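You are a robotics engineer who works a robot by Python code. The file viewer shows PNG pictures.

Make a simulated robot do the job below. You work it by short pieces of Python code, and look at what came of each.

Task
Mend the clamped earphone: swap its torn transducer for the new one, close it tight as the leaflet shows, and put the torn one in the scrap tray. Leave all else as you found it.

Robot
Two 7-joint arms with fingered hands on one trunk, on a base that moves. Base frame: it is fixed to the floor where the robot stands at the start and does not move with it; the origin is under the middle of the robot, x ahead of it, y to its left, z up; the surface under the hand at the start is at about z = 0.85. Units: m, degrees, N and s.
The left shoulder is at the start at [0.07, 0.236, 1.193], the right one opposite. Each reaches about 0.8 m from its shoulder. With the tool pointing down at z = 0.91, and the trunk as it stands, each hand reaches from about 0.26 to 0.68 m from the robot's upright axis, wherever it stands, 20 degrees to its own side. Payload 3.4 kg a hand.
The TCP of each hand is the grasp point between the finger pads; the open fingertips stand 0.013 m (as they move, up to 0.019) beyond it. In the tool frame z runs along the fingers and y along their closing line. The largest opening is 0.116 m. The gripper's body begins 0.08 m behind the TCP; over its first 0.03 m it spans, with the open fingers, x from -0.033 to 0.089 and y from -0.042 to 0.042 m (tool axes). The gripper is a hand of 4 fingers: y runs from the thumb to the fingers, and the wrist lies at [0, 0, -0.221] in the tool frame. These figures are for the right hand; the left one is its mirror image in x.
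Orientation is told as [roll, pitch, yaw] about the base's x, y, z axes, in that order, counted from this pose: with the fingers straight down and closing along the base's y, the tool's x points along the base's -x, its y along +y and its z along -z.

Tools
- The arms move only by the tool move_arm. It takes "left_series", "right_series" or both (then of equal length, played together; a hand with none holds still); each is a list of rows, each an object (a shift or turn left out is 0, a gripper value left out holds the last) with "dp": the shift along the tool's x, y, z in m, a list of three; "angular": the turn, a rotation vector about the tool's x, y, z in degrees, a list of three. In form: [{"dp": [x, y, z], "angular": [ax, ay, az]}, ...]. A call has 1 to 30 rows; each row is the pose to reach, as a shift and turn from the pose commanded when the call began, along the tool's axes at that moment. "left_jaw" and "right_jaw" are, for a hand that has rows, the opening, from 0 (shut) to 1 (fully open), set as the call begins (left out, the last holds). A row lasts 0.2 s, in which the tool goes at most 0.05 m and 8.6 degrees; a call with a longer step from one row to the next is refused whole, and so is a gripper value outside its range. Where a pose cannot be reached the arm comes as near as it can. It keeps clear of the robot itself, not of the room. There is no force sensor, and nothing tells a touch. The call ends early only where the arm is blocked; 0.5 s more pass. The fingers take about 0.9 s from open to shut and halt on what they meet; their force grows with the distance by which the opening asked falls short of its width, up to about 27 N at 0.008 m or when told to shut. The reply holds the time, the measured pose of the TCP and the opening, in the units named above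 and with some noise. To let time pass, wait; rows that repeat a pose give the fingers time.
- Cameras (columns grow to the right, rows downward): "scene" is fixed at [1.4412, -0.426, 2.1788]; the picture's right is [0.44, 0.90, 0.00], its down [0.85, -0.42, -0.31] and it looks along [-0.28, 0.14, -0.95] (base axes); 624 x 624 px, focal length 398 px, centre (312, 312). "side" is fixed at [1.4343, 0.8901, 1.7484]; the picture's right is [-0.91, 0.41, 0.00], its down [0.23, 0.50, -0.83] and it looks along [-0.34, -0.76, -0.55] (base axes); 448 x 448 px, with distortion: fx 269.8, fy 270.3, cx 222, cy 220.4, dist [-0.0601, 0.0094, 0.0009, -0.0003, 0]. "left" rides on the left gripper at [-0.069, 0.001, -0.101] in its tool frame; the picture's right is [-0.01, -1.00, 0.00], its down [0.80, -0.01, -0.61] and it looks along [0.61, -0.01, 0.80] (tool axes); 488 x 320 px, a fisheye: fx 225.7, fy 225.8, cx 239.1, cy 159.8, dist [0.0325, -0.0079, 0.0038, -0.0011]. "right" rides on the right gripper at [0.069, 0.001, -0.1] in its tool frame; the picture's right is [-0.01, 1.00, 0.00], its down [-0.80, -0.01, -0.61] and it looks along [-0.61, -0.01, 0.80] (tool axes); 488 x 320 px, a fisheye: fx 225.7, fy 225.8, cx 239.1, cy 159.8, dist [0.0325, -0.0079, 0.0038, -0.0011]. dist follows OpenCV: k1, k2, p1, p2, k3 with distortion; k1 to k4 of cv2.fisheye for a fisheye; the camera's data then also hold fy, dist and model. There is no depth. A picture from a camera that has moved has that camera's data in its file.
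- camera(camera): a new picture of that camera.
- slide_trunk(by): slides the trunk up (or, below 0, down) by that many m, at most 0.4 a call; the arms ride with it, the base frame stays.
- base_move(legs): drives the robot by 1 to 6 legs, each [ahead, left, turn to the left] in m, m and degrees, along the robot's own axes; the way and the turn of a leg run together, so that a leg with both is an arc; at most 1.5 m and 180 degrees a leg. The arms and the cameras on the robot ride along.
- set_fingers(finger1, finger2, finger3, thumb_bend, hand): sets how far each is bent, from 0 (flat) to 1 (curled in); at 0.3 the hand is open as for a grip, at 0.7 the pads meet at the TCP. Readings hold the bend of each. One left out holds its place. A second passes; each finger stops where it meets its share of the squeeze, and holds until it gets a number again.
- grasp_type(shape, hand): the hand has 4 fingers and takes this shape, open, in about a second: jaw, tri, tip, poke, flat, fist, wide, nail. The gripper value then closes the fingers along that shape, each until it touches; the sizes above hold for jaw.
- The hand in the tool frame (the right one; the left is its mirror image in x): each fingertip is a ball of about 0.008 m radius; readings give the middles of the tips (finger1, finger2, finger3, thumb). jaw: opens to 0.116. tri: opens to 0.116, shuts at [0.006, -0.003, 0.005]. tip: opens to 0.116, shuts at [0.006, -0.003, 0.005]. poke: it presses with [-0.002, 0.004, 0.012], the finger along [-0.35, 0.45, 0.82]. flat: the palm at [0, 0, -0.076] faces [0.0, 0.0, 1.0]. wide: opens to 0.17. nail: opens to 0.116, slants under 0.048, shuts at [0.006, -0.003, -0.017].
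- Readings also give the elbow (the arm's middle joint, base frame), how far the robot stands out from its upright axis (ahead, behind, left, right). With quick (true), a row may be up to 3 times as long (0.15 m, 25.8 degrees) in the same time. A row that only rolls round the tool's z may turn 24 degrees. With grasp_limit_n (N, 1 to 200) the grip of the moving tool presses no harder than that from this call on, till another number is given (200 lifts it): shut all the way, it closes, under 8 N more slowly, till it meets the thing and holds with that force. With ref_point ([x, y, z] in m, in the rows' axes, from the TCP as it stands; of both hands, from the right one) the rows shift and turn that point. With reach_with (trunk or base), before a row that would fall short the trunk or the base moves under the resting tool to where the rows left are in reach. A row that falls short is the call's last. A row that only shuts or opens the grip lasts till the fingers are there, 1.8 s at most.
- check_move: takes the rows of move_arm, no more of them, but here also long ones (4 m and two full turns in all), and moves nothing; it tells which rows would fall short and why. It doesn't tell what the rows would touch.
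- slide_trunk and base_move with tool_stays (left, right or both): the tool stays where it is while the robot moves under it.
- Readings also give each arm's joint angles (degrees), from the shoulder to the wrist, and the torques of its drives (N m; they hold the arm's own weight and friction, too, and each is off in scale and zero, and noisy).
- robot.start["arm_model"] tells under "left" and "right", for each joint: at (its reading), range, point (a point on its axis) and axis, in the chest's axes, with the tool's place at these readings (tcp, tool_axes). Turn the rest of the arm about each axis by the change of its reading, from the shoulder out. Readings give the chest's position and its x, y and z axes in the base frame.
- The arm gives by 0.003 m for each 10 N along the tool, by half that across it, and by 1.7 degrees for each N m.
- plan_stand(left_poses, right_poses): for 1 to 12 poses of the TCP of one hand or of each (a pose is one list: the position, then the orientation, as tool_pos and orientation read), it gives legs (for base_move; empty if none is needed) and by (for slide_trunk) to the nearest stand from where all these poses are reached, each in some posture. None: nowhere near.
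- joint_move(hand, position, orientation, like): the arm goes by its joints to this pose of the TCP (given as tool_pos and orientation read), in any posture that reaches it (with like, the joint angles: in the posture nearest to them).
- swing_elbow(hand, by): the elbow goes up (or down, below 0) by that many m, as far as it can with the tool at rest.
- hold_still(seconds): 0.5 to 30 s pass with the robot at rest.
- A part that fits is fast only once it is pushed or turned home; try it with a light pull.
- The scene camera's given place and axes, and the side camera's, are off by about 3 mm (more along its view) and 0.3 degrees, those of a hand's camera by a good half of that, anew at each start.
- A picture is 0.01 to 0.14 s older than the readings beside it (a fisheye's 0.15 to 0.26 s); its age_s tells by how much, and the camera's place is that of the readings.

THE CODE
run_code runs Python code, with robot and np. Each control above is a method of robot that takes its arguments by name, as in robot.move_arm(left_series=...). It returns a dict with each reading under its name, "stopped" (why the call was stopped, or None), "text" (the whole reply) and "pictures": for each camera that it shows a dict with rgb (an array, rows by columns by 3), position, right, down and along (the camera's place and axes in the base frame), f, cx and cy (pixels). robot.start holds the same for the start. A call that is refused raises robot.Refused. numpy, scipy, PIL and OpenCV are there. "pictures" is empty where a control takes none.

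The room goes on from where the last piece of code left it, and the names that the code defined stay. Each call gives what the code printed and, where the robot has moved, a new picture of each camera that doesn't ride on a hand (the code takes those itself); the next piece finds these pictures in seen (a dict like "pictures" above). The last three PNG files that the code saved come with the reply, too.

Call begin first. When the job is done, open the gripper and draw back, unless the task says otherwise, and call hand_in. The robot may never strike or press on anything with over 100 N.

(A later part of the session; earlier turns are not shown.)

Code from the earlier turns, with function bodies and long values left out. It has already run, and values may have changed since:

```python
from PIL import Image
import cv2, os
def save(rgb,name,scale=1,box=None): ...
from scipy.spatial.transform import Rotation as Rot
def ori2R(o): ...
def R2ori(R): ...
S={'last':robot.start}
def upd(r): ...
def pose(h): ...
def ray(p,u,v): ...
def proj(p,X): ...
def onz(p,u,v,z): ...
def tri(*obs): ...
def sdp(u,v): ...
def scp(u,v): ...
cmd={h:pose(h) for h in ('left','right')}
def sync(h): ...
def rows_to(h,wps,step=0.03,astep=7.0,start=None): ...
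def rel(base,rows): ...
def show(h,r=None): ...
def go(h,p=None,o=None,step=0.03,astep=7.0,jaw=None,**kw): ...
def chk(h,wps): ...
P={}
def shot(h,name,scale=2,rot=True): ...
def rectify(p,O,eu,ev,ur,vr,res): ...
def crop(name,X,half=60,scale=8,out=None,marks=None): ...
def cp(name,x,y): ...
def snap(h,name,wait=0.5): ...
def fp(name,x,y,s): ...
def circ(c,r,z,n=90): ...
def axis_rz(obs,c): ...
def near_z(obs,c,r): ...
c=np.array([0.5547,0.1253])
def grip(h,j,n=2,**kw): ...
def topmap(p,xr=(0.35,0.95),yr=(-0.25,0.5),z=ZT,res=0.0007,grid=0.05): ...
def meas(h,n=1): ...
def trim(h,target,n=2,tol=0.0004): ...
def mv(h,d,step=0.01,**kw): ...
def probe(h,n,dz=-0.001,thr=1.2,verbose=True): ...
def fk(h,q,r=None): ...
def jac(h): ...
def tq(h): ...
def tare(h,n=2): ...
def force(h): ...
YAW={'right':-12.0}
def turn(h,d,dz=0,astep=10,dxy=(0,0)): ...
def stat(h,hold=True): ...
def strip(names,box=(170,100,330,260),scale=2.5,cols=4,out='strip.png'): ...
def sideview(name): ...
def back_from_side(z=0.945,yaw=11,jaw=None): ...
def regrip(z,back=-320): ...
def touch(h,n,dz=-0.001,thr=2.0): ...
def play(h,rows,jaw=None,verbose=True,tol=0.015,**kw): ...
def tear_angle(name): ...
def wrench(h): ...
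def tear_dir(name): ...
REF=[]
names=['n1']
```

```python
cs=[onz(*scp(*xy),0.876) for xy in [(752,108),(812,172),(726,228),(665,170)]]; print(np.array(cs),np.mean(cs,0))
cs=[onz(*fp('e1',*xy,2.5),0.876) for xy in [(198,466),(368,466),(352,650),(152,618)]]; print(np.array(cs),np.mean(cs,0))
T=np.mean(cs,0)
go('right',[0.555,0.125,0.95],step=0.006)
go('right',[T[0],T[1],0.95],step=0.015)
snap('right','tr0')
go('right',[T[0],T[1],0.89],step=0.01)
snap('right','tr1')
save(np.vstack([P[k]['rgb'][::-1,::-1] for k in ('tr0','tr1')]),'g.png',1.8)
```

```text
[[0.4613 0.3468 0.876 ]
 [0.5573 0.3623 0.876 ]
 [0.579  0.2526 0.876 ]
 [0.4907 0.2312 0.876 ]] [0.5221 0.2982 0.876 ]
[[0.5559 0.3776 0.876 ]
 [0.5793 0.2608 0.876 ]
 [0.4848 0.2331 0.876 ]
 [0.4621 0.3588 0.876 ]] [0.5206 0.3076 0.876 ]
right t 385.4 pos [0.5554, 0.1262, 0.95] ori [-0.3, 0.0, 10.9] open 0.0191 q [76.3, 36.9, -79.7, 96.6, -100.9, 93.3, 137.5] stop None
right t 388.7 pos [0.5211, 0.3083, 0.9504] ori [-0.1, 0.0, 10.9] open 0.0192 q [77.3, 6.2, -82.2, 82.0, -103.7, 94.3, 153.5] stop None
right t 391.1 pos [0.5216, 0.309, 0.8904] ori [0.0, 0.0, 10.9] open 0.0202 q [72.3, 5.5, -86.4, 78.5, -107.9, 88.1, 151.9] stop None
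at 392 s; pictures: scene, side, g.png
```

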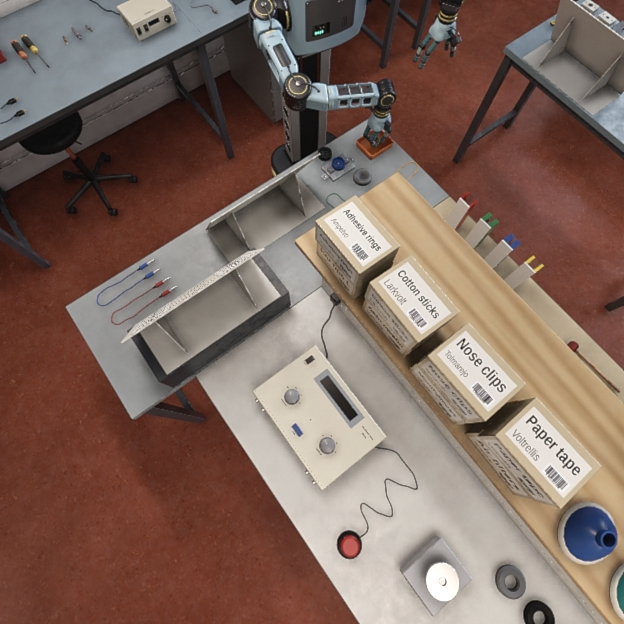

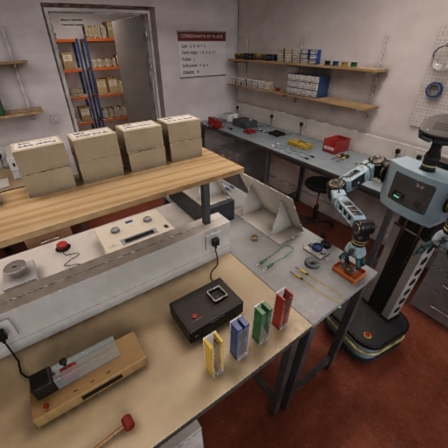

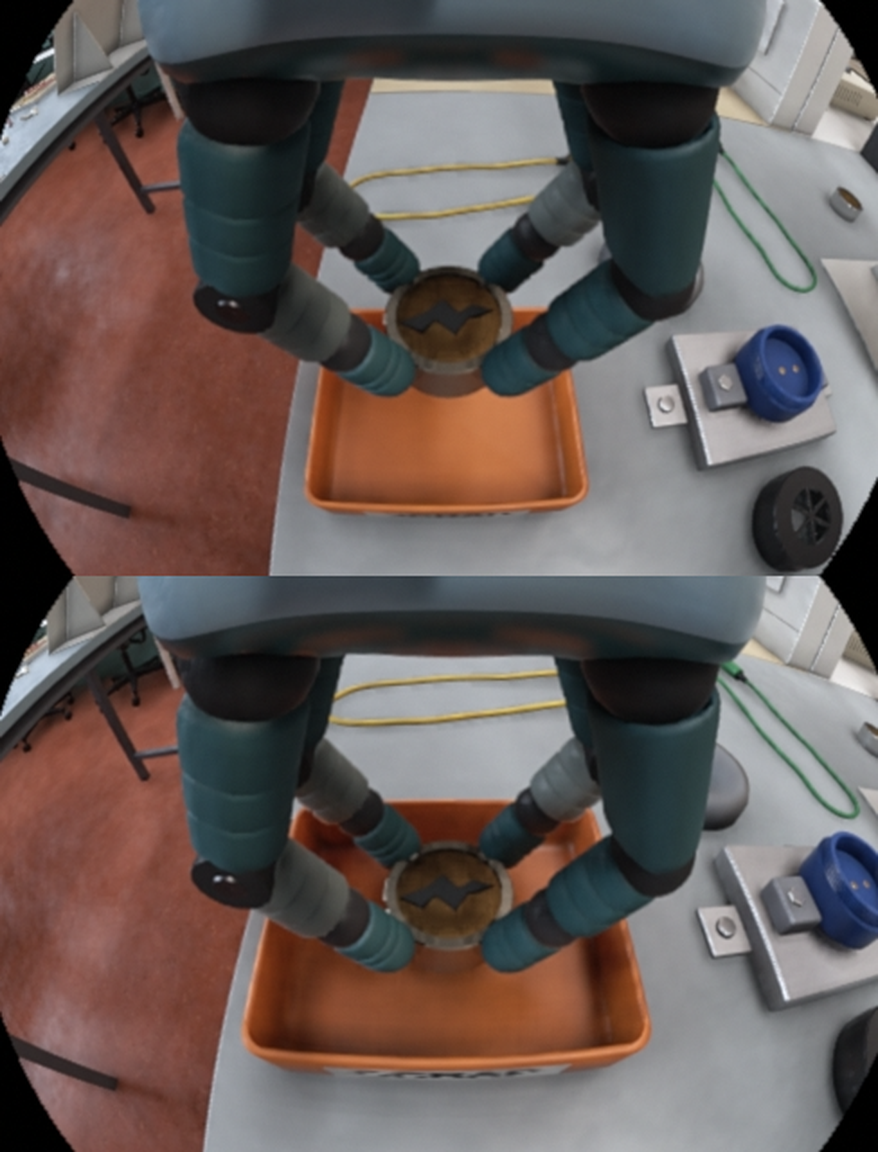

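```python
mv('right',[0,0,-0.005],step=0.005); tare('right')
print(touch('right',12,thr=1.3))
mv('right',[0,0,0.0005],verbose=False)
grip('right',0.36,n=3)
go('right',[T[0],T[1],0.95],step=0.012); snap('right','tr2')
go('right',[c[0],c[1],0.94],step=0.025); snap('right','s0')
save(P['tr2']['rgb'][::-1,::-1],'g.png',1.8); crop('s0',[c[0],c[1],0.888],50,8);
print('new',tri(fp('tr0',846,196,1.8),fp('g2',837,160,2) if False else fp('g1',838,160,2),fp('g6',682,693-480,1.5)))
```

```text
right t 392.6 pos [0.5209, 0.3084, 0.8838] ori [0.0, 0.0, 10.9] open 0.0199 q [71.9, 5.3, -86.7, 78.1, -108.2, 87.6, 151.8] stop None
yaw 11 cmd [0.5206 0.3076 0.884 ] pos [0.5208, 0.3091, 0.8834] [0.0, 0.0, 10.9] F [-0.   0.2 -0.1] Tz -0.0 tq7 -0.01 q7 151.9 open 0.0196
yaw 11 cmd [0.5206 0.3076 0.883 ] pos [0.5217, 0.3091, 0.8835] [0.0, 0.0, 10.9] F [-0.2 -0.1 -0. ] Tz -0.01 tq7 0.0 q7 151.7 open 0.0204
yaw 11 cmd [0.5206 0.3076 0.882 ] pos [0.52, 0.3081, 0.8806] [0.0, 0.0, 10.9] F [ 0.1  0.1 -0. ] Tz -0.01 tq7 0.0 q7 151.7 open 0.021
yaw 11 cmd [0.5206 0.3076 0.881 ] pos [0.5215, 0.3093, 0.8796] [0.0, 0.0, 10.9] F [ 0.1 -0.1  0. ] Tz -0.0 tq7 -0.01 q7 151.7 open 0.021
yaw 11 cmd [0.5206 0.3076 0.88  ] pos [0.5219, 0.3088, 0.8795] [0.0, 0.0, 10.9] F [-0.1  0.2  0. ] Tz 0.01 tq7 -0.02 q7 151.6 open 0.0208
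yaw 11 cmd [0.5206 0.3076 0.879 ] pos [0.5208, 0.3086, 0.8775] [0.0, 0.0, 10.9] F [-0.  -0.1 -0. ] Tz -0.0 tq7 -0.01 q7 151.6 open 0.0214
yaw 11 cmd [0.5206 0.3076 0.878 ] pos [0.5215, 0.3089, 0.8774] [0.0, 0.0, 10.9] F [ 0.  -0.1 -0.8] Tz 0.01 tq7 -0.02 q7 151.5 open 0.021
yaw 11 cmd [0.5206 0.3076 0.877 ] pos [0.5212, 0.3093, 0.8772] [0.0, 0.0, 10.9] F [-0.4  0.3 -2.2] Tz -0.0 tq7 -0.01 q7 151.5 open 0.0211
True
jaw 0.36 open 0.0423 bend [0.56, 0.56, 0.55, 0.55] tips [[0.0192, 0.0288, 0.0056], [-0.0191, 0.0291, 0.0045], [-0.0189, -0.0289, 0.0053], [0.0193, -0.0293, 0.0035]] pos [0.521, 0.309, 0.8768] [0.0, 0.0, 10.9] None
right t 409.3 pos [0.5202, 0.3085, 0.951] ori [0.0, 0.0, 10.9] open 0.0423 q [77.4, 6.3, -82.1, 82.1, -103.6, 94.4, 153.6] stop None
right t 412.0 pos [0.5559, 0.1258, 0.9405] ori [0.1, -0.1, 10.9] open 0.0423 q [74.9, 37.2, -79.6, 96.7, -101.9, 92.2, 137.3] stop None
new (array([ 0.8038, -0.1056,  0.8642]), [0.0004, 0.0005, 0.0006])
at 412 s; pictures: scene, side, g.png, s0_c.png
```

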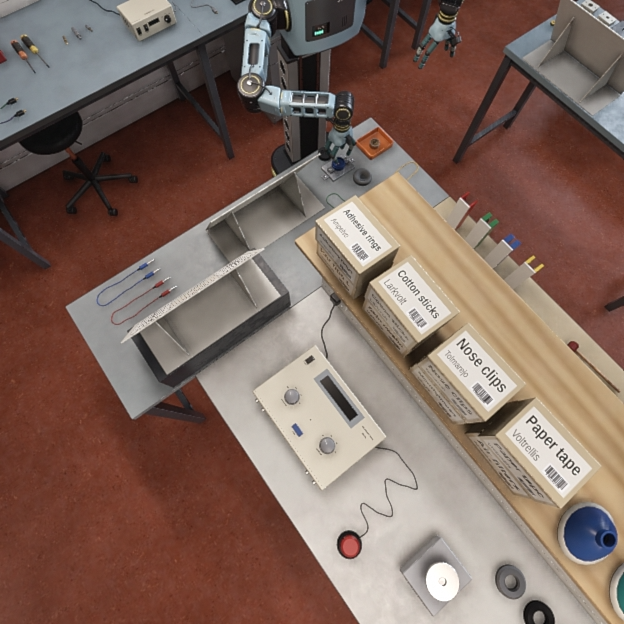

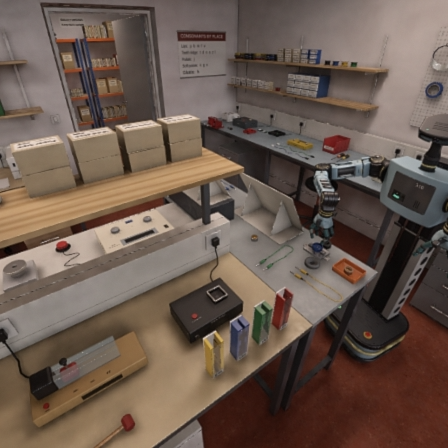

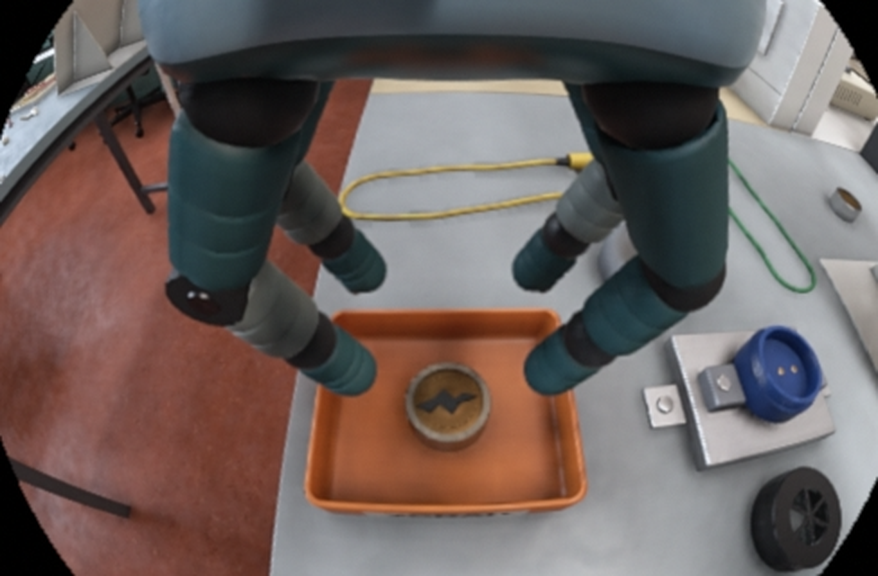

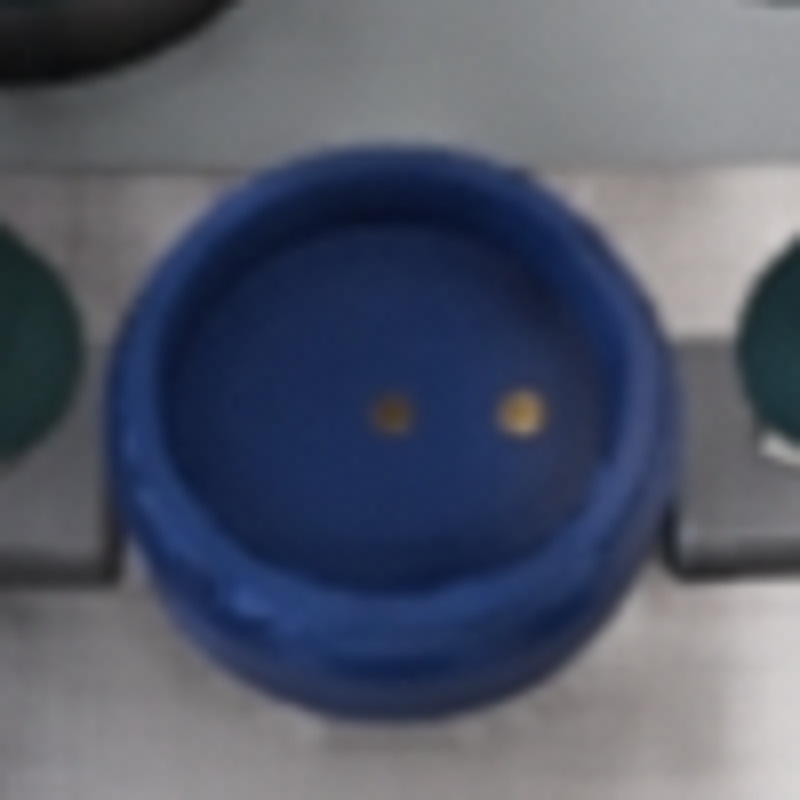

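```python
go('right',[0.50,0.12,1.03],[0,0,11],step=0.025)
r=upd(robot.slide_trunk(by=0.2)); sync('right'); sync('left'); show('right'); print(r['trunk travel left (down, up)'],r['chest position'])
r=upd(robot.base_move(legs=[[0,-0.33,0]])); sync('right'); sync('left'); print(r['robot x, y, heading'],r['stopped']); show('right')
snap('left','b0'); snap('right','b1')
save(np.vstack([P[k]['rgb'] if k=='b0' else P[k]['rgb'][::-1,::-1] for k in ('b0','b1')]),'g.png',2)
```

```text
right t 414.0 pos [0.5008, 0.1189, 1.031] ori [0.0, -0.2, 10.9] open 0.0423 q [81.3, 43.1, -72.7, 111.5, -92.2, 102.6, 146.4] stop None
right t 416.9 pos [0.5003, 0.1196, 1.2294] ori [0.0, -0.1, 10.9] open 0.0423 q [82.1, 43.3, -73.8, 111.7, -91.7, 101.9, 146.6] stop None
[-0.918, 0.022] [0.0734, 0.2606, 1.4122]
[0.0689, -0.0748, -0.3] None
right t 419.7 pos [0.4986, -0.2154, 1.2308] ori [0.1, 0.0, 10.4] open 0.0423 q [82.1, 43.3, -73.8, 111.7, -91.6, 102.0, 146.6] stop None
at 421 s; pictures: scene, side, g.png
```

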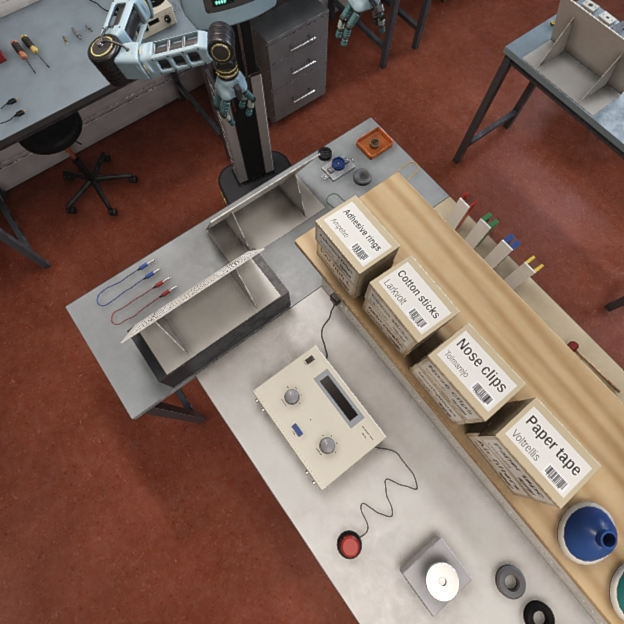

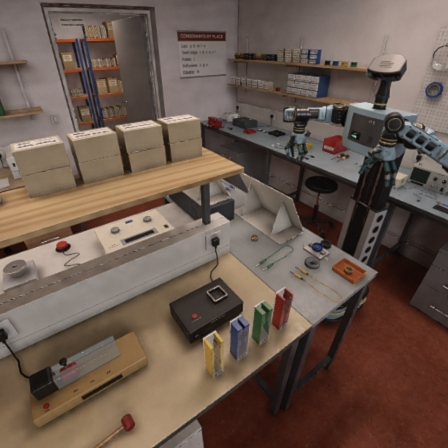

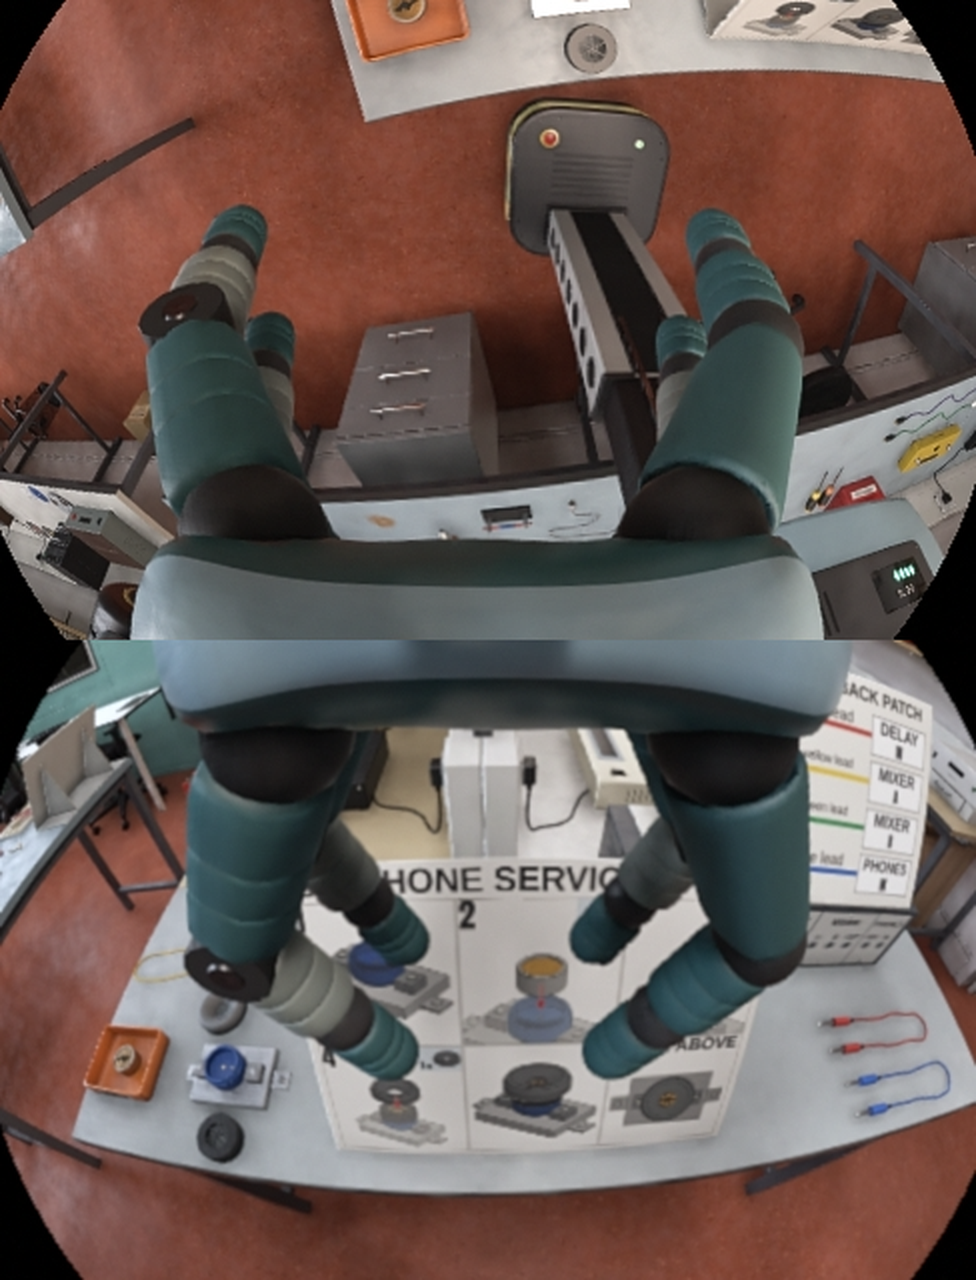

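```python
print('leg foot',onz(*fp('b1',308,566,2),0),onz(*fp('b1',750,548,2),0))
for xy in [(508,160),(670,170),(585,103),(590,212),(550,210),(625,212)]: print(onz(P['b0'],xy[0]/2,xy[1]/2,0.2))
r=upd(robot.base_move(legs=[[0,0,10.3],[0.12,-0.035,0]])); sync('right'); sync('left'); print(r['robot x, y, heading'],r['stopped']); show('right')
```

```text
leg foot [0.4482 0.3392 0.    ] [ 0.7008 -0.9673  0.    ]
[0.1294 0.151  0.2   ]
[ 0.1252 -0.3167  0.2   ]
[ 0.2959 -0.046   0.2   ]
[-0.0202 -0.0932  0.2   ]
[-0.0177  0.0254  0.2   ]
[-0.0153 -0.2     0.2   ]
[0.1949, -0.0886, 10.1] None
right t 423.6 pos [0.6416, -0.1486, 1.2314] ori [0.1, -0.2, 20.9] open 0.0423 q [82.2, 43.3, -73.8, 111.7, -91.6, 102.0, 146.6] stop None
at 424 s; pictures: scene, side
```

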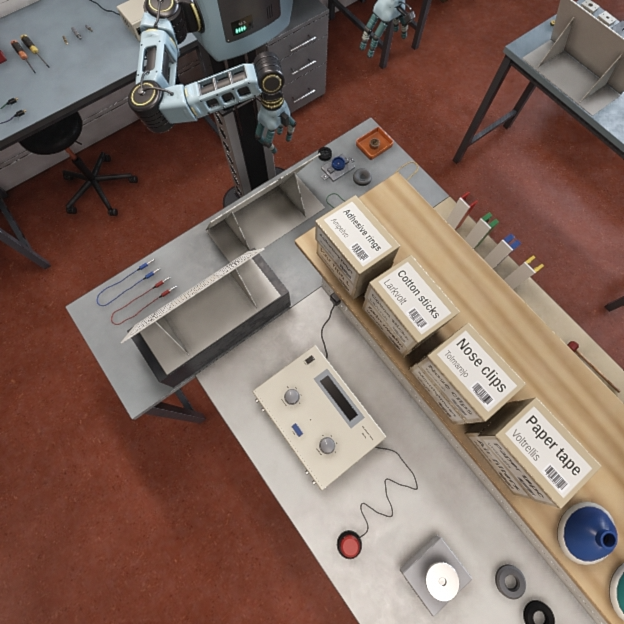

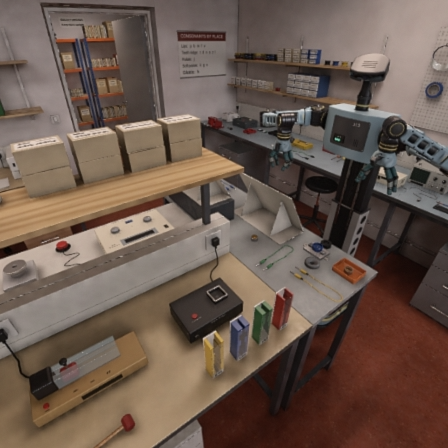

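```python
r=upd(robot.base_move(legs=[[0.14,0,0]])); sync('right'); sync('left'); print(r['robot x, y, heading'],r['stopped']); show('right')
N=np.array([0.804,-0.106])
def seg_dist(a,b,p,q):
    t=np.linspace(0,1,60)[:,None]; A=a+(b-a)*t; B=p+(q-p)*t
    return np.min(np.linalg.norm(A[:,None]-B[None],axis=-1))
LT=(np.array([0.65,-0.019,1.113]),np.array([0.722,-0.43,1.113]))
def clear(h='right'):
    tcp,Rt,pts,axs=fk(h,S['last'][h+'_joint angles'])
    cam=tcp+Rt@np.array([0.07,0,-0.1])
    print('elbow',pts[3],'wrist',pts[5],'fore',round(min(seg_dist(pts[3],pts[4],*LT),seg_dist(pts[4],pts[5],*LT)),3),'hand',round(seg_dist(pts[5],tcp,*LT),3),'cam',round(seg_dist(cam,cam,*LT),3))
clear()
go('right',[N[0],N[1],1.2],[0,0,101],astep=12); YAW['right']=101; clear()
chk('right',[([N[0],N[1],z],[0,0,101]) for z in (1.1,1.0,0.93,0.87)])
shot('right','nw0',2)
```

```text
[0.3347, -0.0585, 10.1] None
right t 425.3 pos [0.7782, -0.1232, 1.2329] ori [0.0, -0.4, 21.0] open 0.0423 q [82.2, 43.4, -73.7, 111.9, -91.5, 102.0, 146.7] stop None
elbow [ 0.6834 -0.4083  1.392 ] wrist [ 0.7745 -0.1245  1.4561] fore 0.281 hand 0.162 cam 0.224
Traceback (most recent call last):
  File "code49", line 13, in <module>
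    go('right',[N[0],N[1],1.2],[0,0,101],astep=12); YAW['right']=101; clear()
    ~~^^^^^^^^^^^^^^^^^^^^^^^^^^^^^^^^^^^^^^^^^^^^
  File "code4", line 39, in go
    return play(h,rows_to(h,[(p,R)],step,astep),jaw=jaw,**kw)
  File "code35", line 8, in play
    r=upd(robot.move_arm(**a,**kw))
          ~~~~~~~~~~~~~~^^^^^^^^^^
Refused: row 1 steps farther than a row can; nothing moved
at 425 s; pictures: scene, side
```

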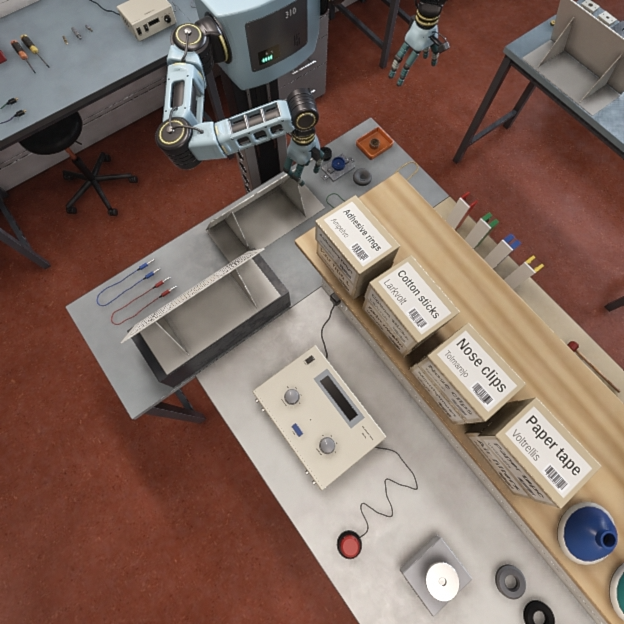

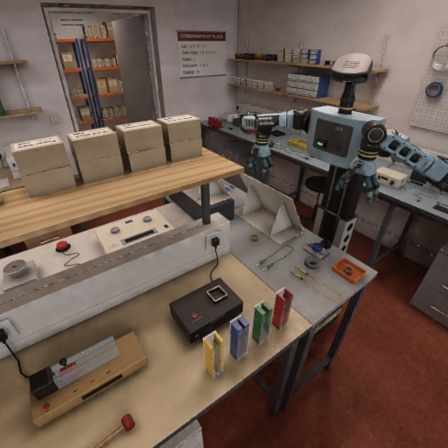

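```python
go('right',[N[0],N[1],1.2],[0,0,101],astep=8); YAW['right']=101; clear()
chk('right',[([N[0],N[1],z],[0,0,101]) for z in (1.1,1.0,0.93,0.87)])
shot('right','nw0',2);
```

```text
right t 428.1 pos [0.8079, -0.1048, 1.1965] ori [0.4, 0.1, 101.2] open 0.0423 q [80.4, 38.6, -77.4, 103.6, -95.6, 98.3, 62.9] stop None
elbow [ 0.6956 -0.3876  1.3804] wrist [ 0.8065 -0.1064  1.4204] fore 0.268 hand 0.163 cam 0.233
every row is in reach
right fingertips at the last pose, as now bent (base frame): [[0.781, -0.13, 0.863], [0.774, -0.093, 0.863], [0.831, -0.082, 0.863], [0.838, -0.119, 0.864]]
at 428 s; pictures: scene, side, nw0.png
```

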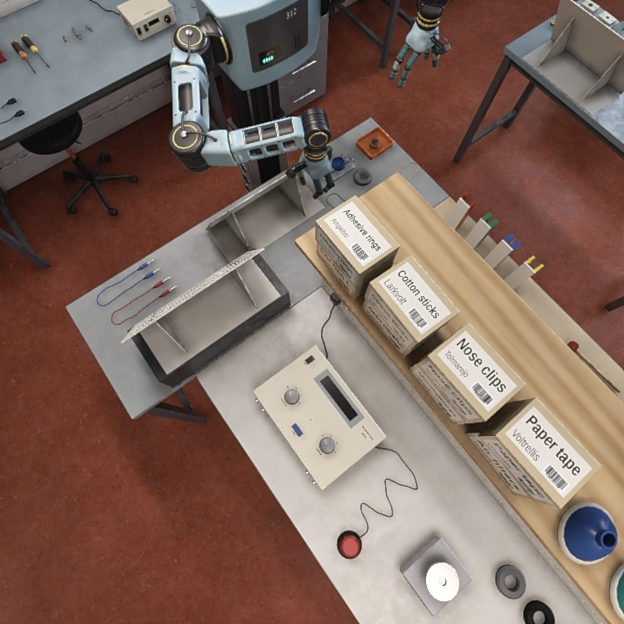

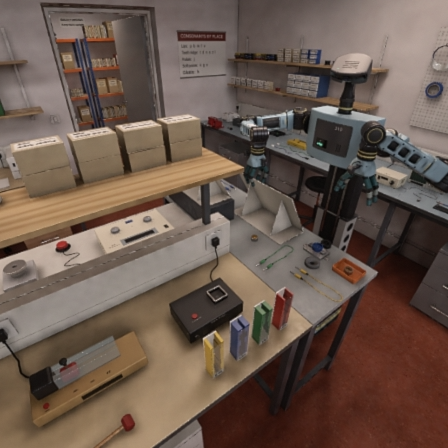

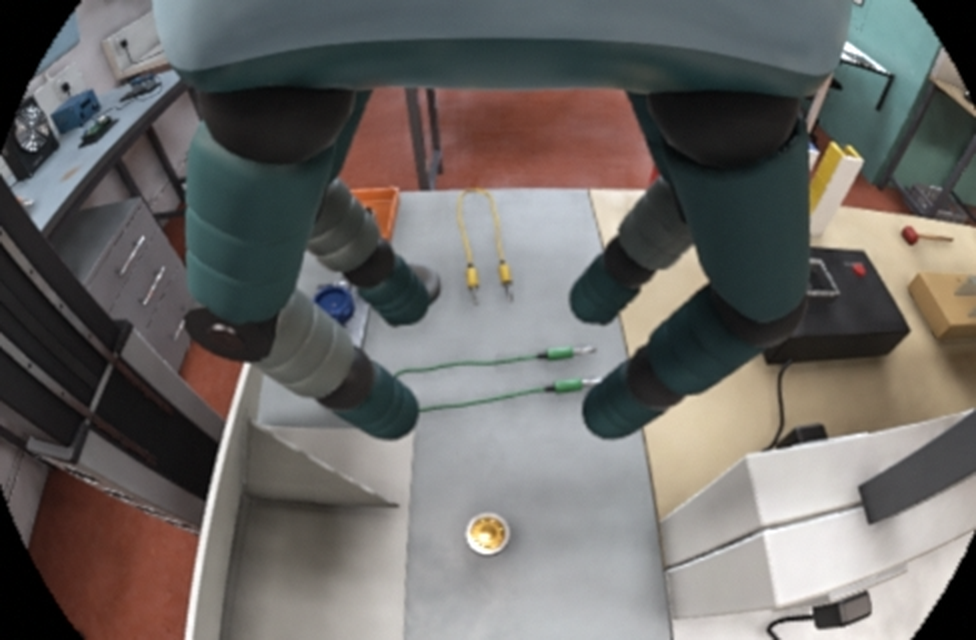

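```python
print(onz(*fp('nw0',488,534,2),0.87))
def fore():
    tcp,Rt,pts,axs=fk('right',S['last']['right_joint angles'])
    return min(seg_dist(pts[3],pts[4],*LT),seg_dist(pts[4],pts[5],*LT),seg_dist(pts[1],pts[3],*LT))
for z in (1.12,1.05,1.0,0.96,0.93):
    go('right',[N[0],N[1],z],step=0.02); clear(); print(S['last']['chest position'])
    if fore()<0.11: break
snap('right','nw1'); crop('nw1',[N[0],N[1],0.865],50,8)
save(P['nw1']['rgb'][::-1,::-1],'g.png',2)
```

```text
[ 0.7954 -0.0996  0.87  ]
right t 429.5 pos [0.8055, -0.1052, 1.1178] ori [0.4, 0.1, 101.1] open 0.0423 q [73.0, 38.5, -82.4, 102.2, -103.4, 89.9, 62.0] stop None
elbow [ 0.6894 -0.3881  1.3486] wrist [ 0.8049 -0.106   1.3406] fore 0.232 hand 0.137 cam 0.174
[0.3364, -0.06, 1.4128]
right t 430.8 pos [0.8066, -0.1057, 1.0482] ori [0.4, 0.2, 101.1] open 0.0423 q [66.9, 36.5, -86.2, 96.8, -109.5, 82.5, 60.1] stop None
elbow [ 0.6838 -0.3805  1.3216] wrist [ 0.8061 -0.1058  1.2717] fore 0.19 hand 0.138 cam 0.145
[0.3363, -0.0599, 1.4128]
right t 431.9 pos [0.8056, -0.105, 0.9987] ori [0.3, 0.2, 101.0] open 0.0423 q [62.5, 34.3, -88.6, 91.4, -113.2, 76.9, 58.6] stop None
elbow [ 0.6786 -0.372   1.3017] wrist [ 0.8048 -0.1065  1.2211] fore 0.156 hand 0.137 cam 0.139
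[0.3362, -0.0599, 1.4128]
right t 432.8 pos [0.8068, -0.1063, 0.9576] ori [0.3, 0.2, 101.0] open 0.0423 q [60.6, 31.8, -91.9, 85.6, -114.3, 71.6, 57.4] stop None
elbow [ 0.6755 -0.3621  1.2896] wrist [ 0.8041 -0.1076  1.1817] fore 0.132 hand 0.136 cam 0.147
[0.3349, -0.0605, 1.4119]
right t 433.7 pos [0.8064, -0.1048, 0.9296] ori [0.3, 0.2, 101.0] open 0.0423 q [58.1, 29.2, -92.9, 80.2, -115.7, 68.2, 55.9] stop None
elbow [ 0.6721 -0.3511  1.2772] wrist [ 0.8042 -0.1065  1.152 ] fore 0.113 hand 0.137 cam 0.16
[0.3349, -0.0604, 1.4119]
at 434 s; pictures: scene, side, nw1_c.png, g.png
```

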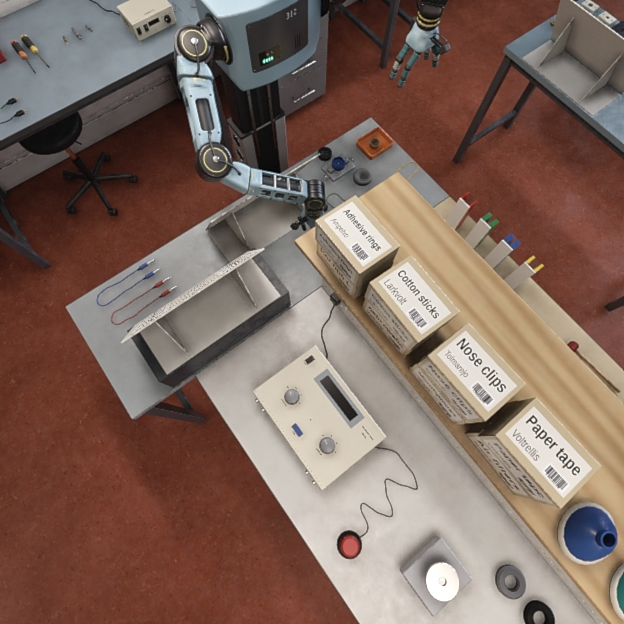

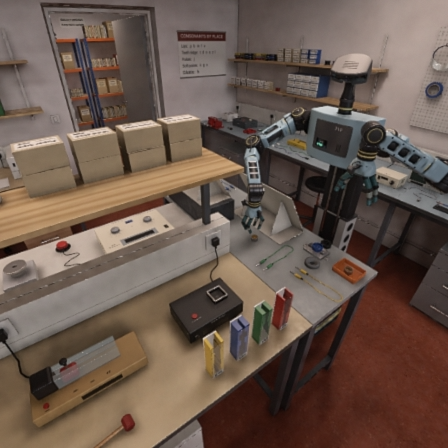

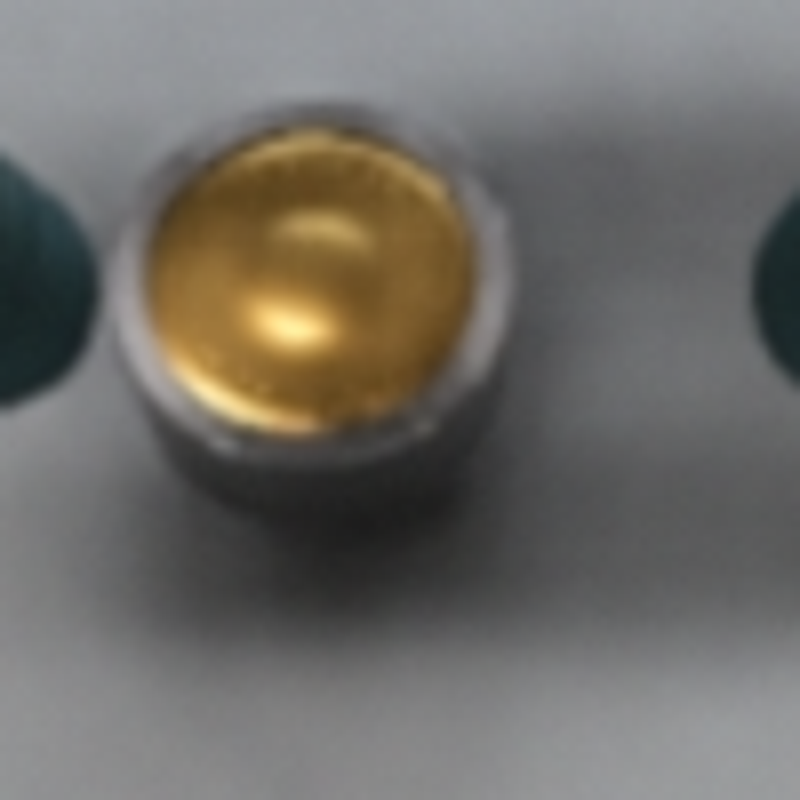

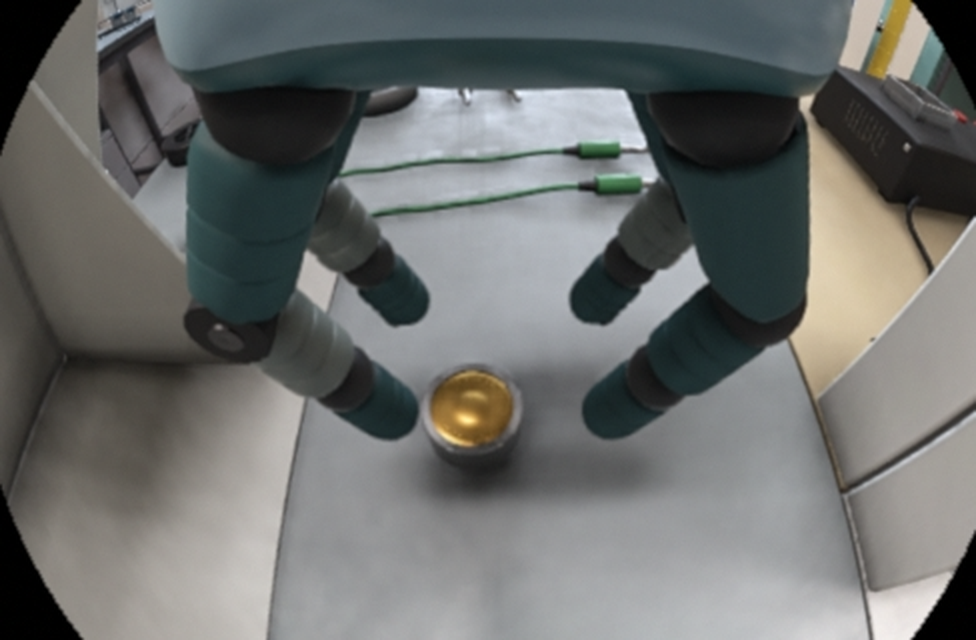

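```python
X=onz(*cp('nw1',313,283),0.869); print(X)
N=X[:2]+0.0011*np.array([-0.98,-0.19])
r=upd(robot.swing_elbow(hand='right',by=0.05)); show('right'); clear()
go('right',[N[0],N[1],0.90],[0,0,101],step=0.012,jaw=0.42); clear()
snap('right','nw2'); show('right')
a=crop('nw2',[N[0],N[1],0.865],50,8,marks=[(circ(N,0.0198,0.87),(255,0,0)),(circ(N,0.0198,0.85),(0,255,0))])
```

```text
[ 0.7942 -0.0969  0.869 ]
right t 435.2 pos [0.8062, -0.1046, 0.9294] ori [0.3, 0.1, 101.0] open 0.0423 q [71.3, 26.5, -112.5, 80.2, -103.5, 57.7, 60.1] stop None
elbow [ 0.6968 -0.3356  1.3182] wrist [ 0.8045 -0.1054  1.1498] fore 0.132 hand 0.137 cam 0.162
right t 436.3 pos [0.7942, -0.0965, 0.8984] ori [0.4, 0.1, 101.0] open 0.0481 q [67.5, 23.0, -113.2, 75.6, -105.2, 55.2, 61.0] stop None
elbow [ 0.6922 -0.3204  1.3003] wrist [ 0.7942 -0.0966  1.1201] fore 0.111 hand 0.129 cam 0.173
right t 436.8 pos [0.7941, -0.0964, 0.8982] ori [0.3, 0.1, 101.0] open 0.0481 q [67.5, 23.0, -113.2, 75.7, -105.2, 55.2, 61.0] stop None
at 437 s; pictures: scene, side, nw2_c.png
```

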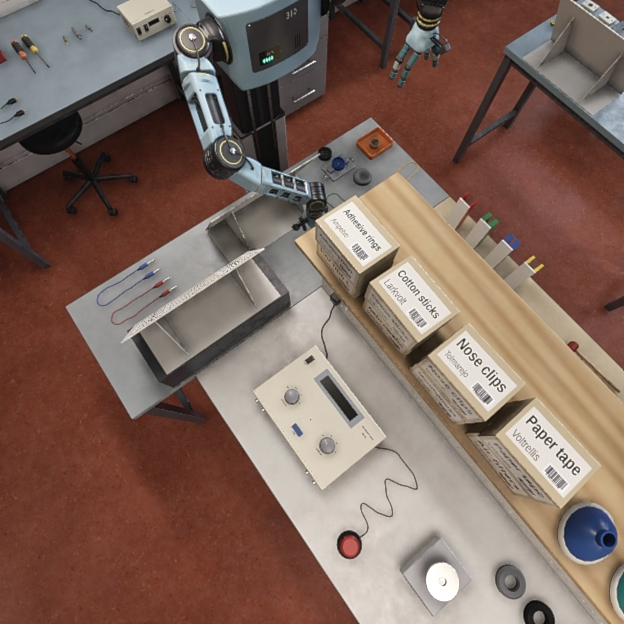

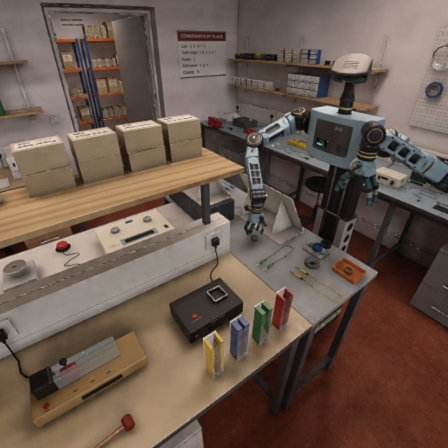

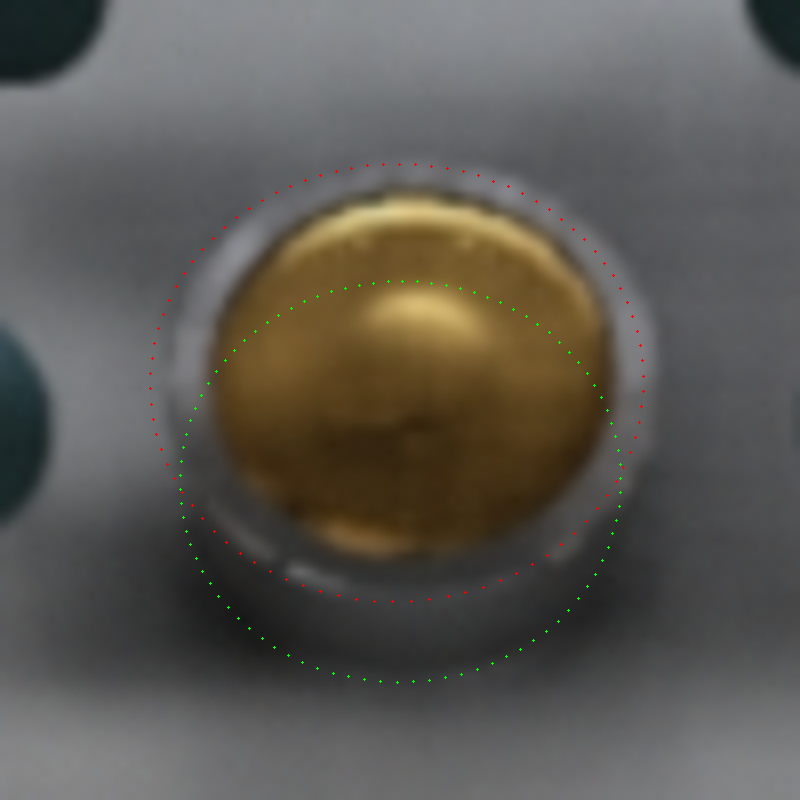

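```python
go('right',[N[0],N[1],0.8755],step=0.008); clear(); tare('right'); show('right')
snap('right','nw3',0)
def sbs(names,box=(195,125,305,235),scale=4,out='strip.png'):
    ims=[]
    for nm in names:
        im=Image.fromarray(P[nm]['rgb'][::-1,::-1]).crop(box); im=im.resize((int(im.width*scale),int(im.height*scale)),Image.BICUBIC)
        a=(255*(np.array(im)/255.)**0.7).astype(np.uint8); cv2.putText(a,nm,(4,16),0,0.55,(255,255,0),1)
        for k in range(0,a.shape[0],40): a[k,::4]=(255,255,0)
        for k in range(0,a.shape[1],40): a[::4,k]=(255,255,0)
        ims.append(a)
    Image.fromarray(np.hstack(ims)).save(out)
sbs(['d9','n0','nw3'])
```

```text
right t 438.3 pos [0.7949, -0.097, 0.8736] ori [0.4, 0.2, 101.1] open 0.0481 q [64.2, 20.5, -113.3, 69.8, -105.2, 52.8, 58.7] stop None
elbow [ 0.6864 -0.3098  1.2853] wrist [ 0.794  -0.0971  1.0952] fore 0.097 hand 0.13 cam 0.19
right t 439.3 pos [0.7953, -0.0967, 0.8736] ori [0.3, 0.1, 101.1] open 0.0481 q [64.2, 20.4, -113.3, 69.7, -105.2, 52.8, 58.7] stop None
at 439 s; pictures: scene, side, strip.png
```

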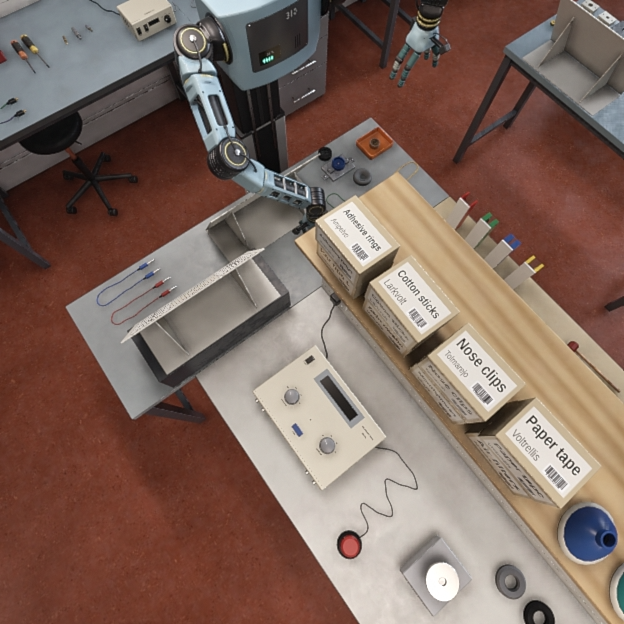

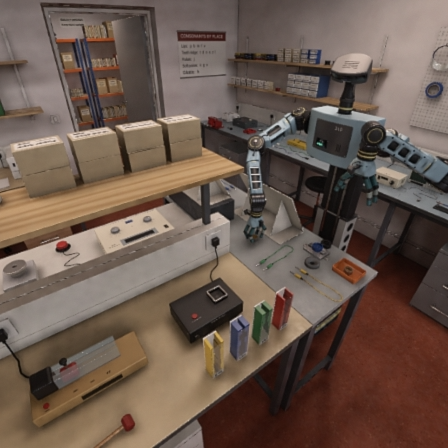

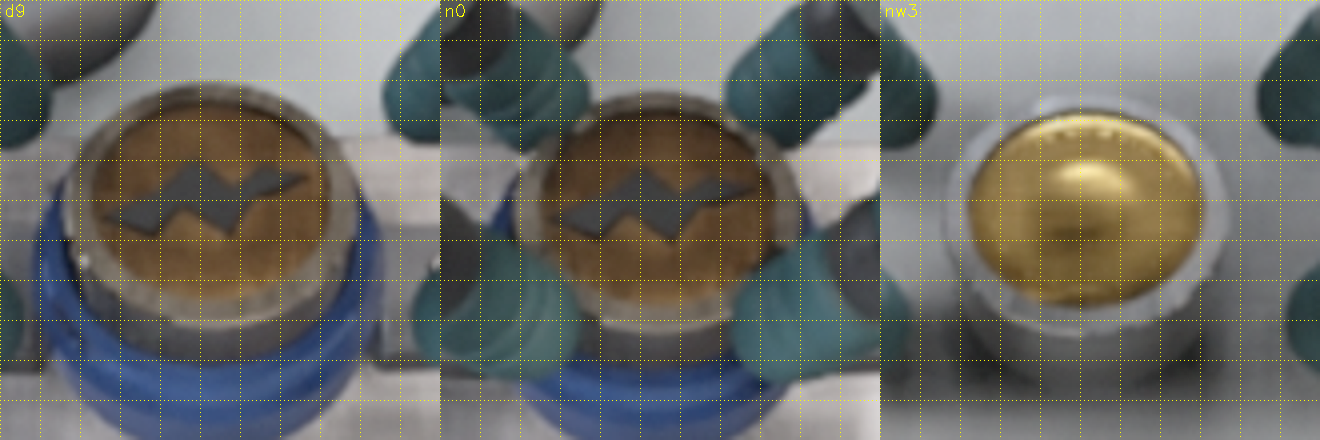

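```python
mv('right',[-0.0013,-0.0002,-0.0025],step=0.003); snap('right','nw4')
grip('right',0.0,n=3,grasp_limit_n=7); stat('right'); snap('right','nw5',0)
mv('right',[0,0,0.012],step=0.003); stat('right'); snap('right','nw6',0)
sbs(['nw4','nw5','nw6'])
```

```text
right t 439.9 pos [0.7938, -0.0966, 0.8692] ori [0.3, 0.1, 101.1] open 0.0481 q [63.9, 20.3, -113.4, 69.3, -105.3, 52.5, 58.7] stop None
jaw 0.0 open 0.0213 bend [0.63, 0.63, 0.64, 0.63] tips [[0.0184, 0.0178, 0.0041], [-0.0187, 0.0182, 0.004], [-0.0191, -0.0183, 0.0036], [0.0191, -0.0171, 0.0039]] pos [0.7936, -0.0966, 0.8689] [0.3, 0.1, 101.1] None
yaw 101 cmd [ 0.7918 -0.0974  0.873 ] pos [0.7938, -0.0966, 0.8689] [0.3, 0.1, 101.1] F [-0.1 -0.   0.4] Tz 0.01 tq7 -0.01 q7 58.7 open 0.0213
right t 444.2 pos [0.7937, -0.0965, 0.8827] ori [0.3, 0.1, 101.1] open 0.0199 q [66.4, 21.3, -114.9, 72.6, -104.6, 52.9, 60.4] stop None
yaw 101 cmd [ 0.7918 -0.0974  0.885 ] pos [0.7937, -0.0961, 0.8828] [0.3, 0.1, 101.1] F [0.  0.3 0.3] Tz 0.02 tq7 -0.02 q7 60.3 open 0.02
at 445 s; pictures: scene, side, strip.png
```

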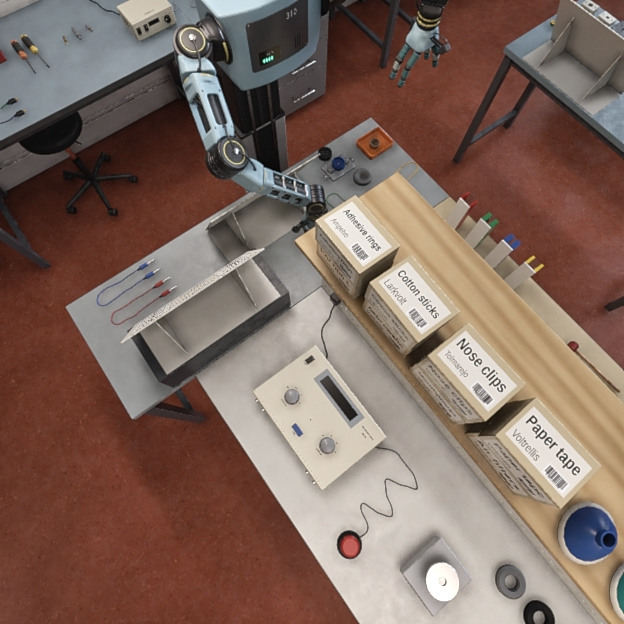

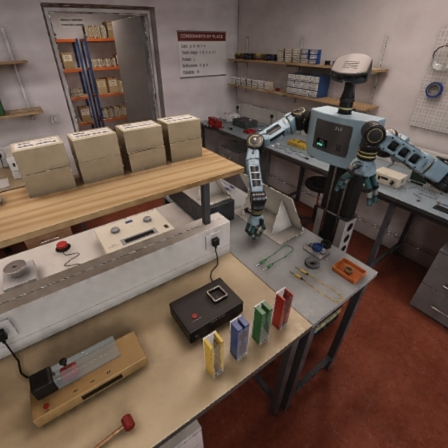

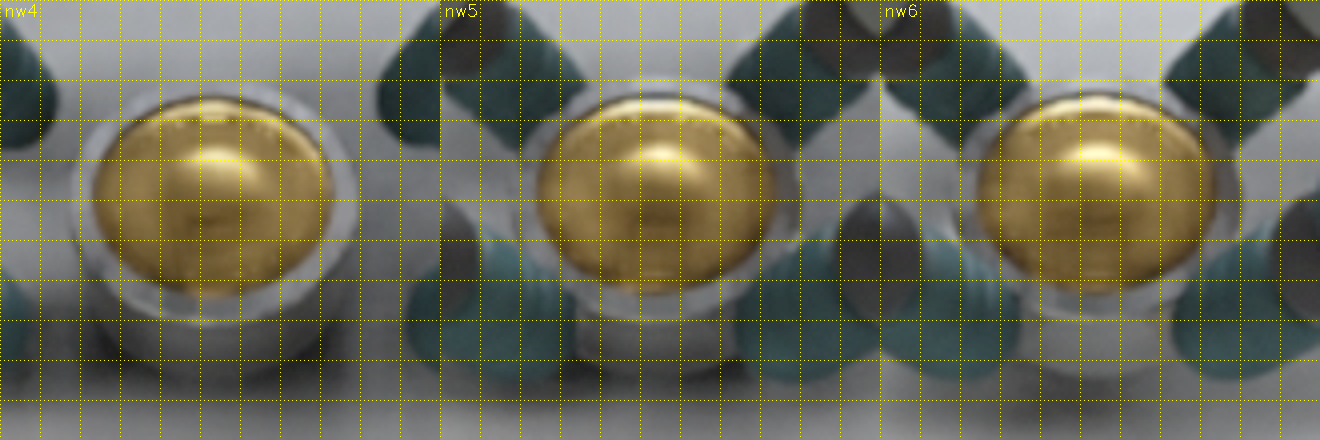

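```python
go('right',[0.80,-0.10,1.0],step=0.015); clear()
go('right',[0.80,-0.11,1.2],step=0.02); clear()
go('right',[0.78,-0.123,1.23],[0,0,21],astep=7); YAW['right']=21; clear()
snap('right','nw7')
r=upd(robot.base_move(legs=[[-0.26,0,0]])); sync('right'); sync('left'); print(r['robot x, y, heading'],r['stopped']); show('right')
x,y,hd=r['robot x, y, heading']
r=upd(robot.base_move(legs=[[0,0,-hd]])); x,y,hd=r['robot x, y, heading']
d=Rot.from_euler('z',-hd,degrees=True).apply([0.072-x,0.259-y,0])
r=upd(robot.base_move(legs=[[float(d[0]),float(d[1]),0]])); sync('right'); sync('left'); print(r['robot x, y, heading'],r['stopped']); show('right')
snap('right','nw8')
sbs(['nw6','nw7','nw8'])
```

```text
right t 446.8 pos [0.8018, -0.1008, 0.9987] ori [0.2, 0.1, 101.1] open 0.02 q [79.3, 31.2, -110.5, 91.6, -100.9, 64.7, 63.7] stop None
elbow [ 0.7024 -0.3555  1.3549] wrist [ 0.8013 -0.1008  1.2197] fore 0.172 hand 0.135 cam 0.137
right t 449.5 pos [0.8016, -0.1095, 1.1963] ori [0.2, 0.1, 101.1] open 0.0205 q [99.2, 40.2, -100.0, 105.7, -84.2, 84.3, 63.7] stop None
elbow [ 0.6924 -0.3951  1.4463] wrist [ 0.7994 -0.111   1.4188] fore 0.328 hand 0.156 cam 0.227
right t 452.5 pos [0.7831, -0.1223, 1.2286] ori [0.2, 0.3, 21.2] open 0.0205 q [104.9, 43.9, -100.2, 111.0, -79.8, 86.4, 144.8] stop None
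elbow [ 0.6801 -0.4115  1.464 ] wrist [ 0.781  -0.1241  1.4502] fore 0.35 hand 0.16 cam 0.22
[0.0776, -0.106, 10.2] None
right t 455.7 pos [0.5307, -0.1673, 1.2276] ori [0.0, 0.5, 20.9] open 0.0205 q [104.9, 43.9, -100.2, 110.9, -79.8, 86.4, 144.8] stop None
[0.0759, 0.2603, 0.2] None
right t 460.4 pos [0.5071, 0.1176, 1.2267] ori [0.0, 0.3, 10.7] open 0.0212 q [104.9, 43.9, -100.2, 111.0, -79.8, 86.4, 144.9] stop None
at 461 s; pictures: scene, side, strip.png
```

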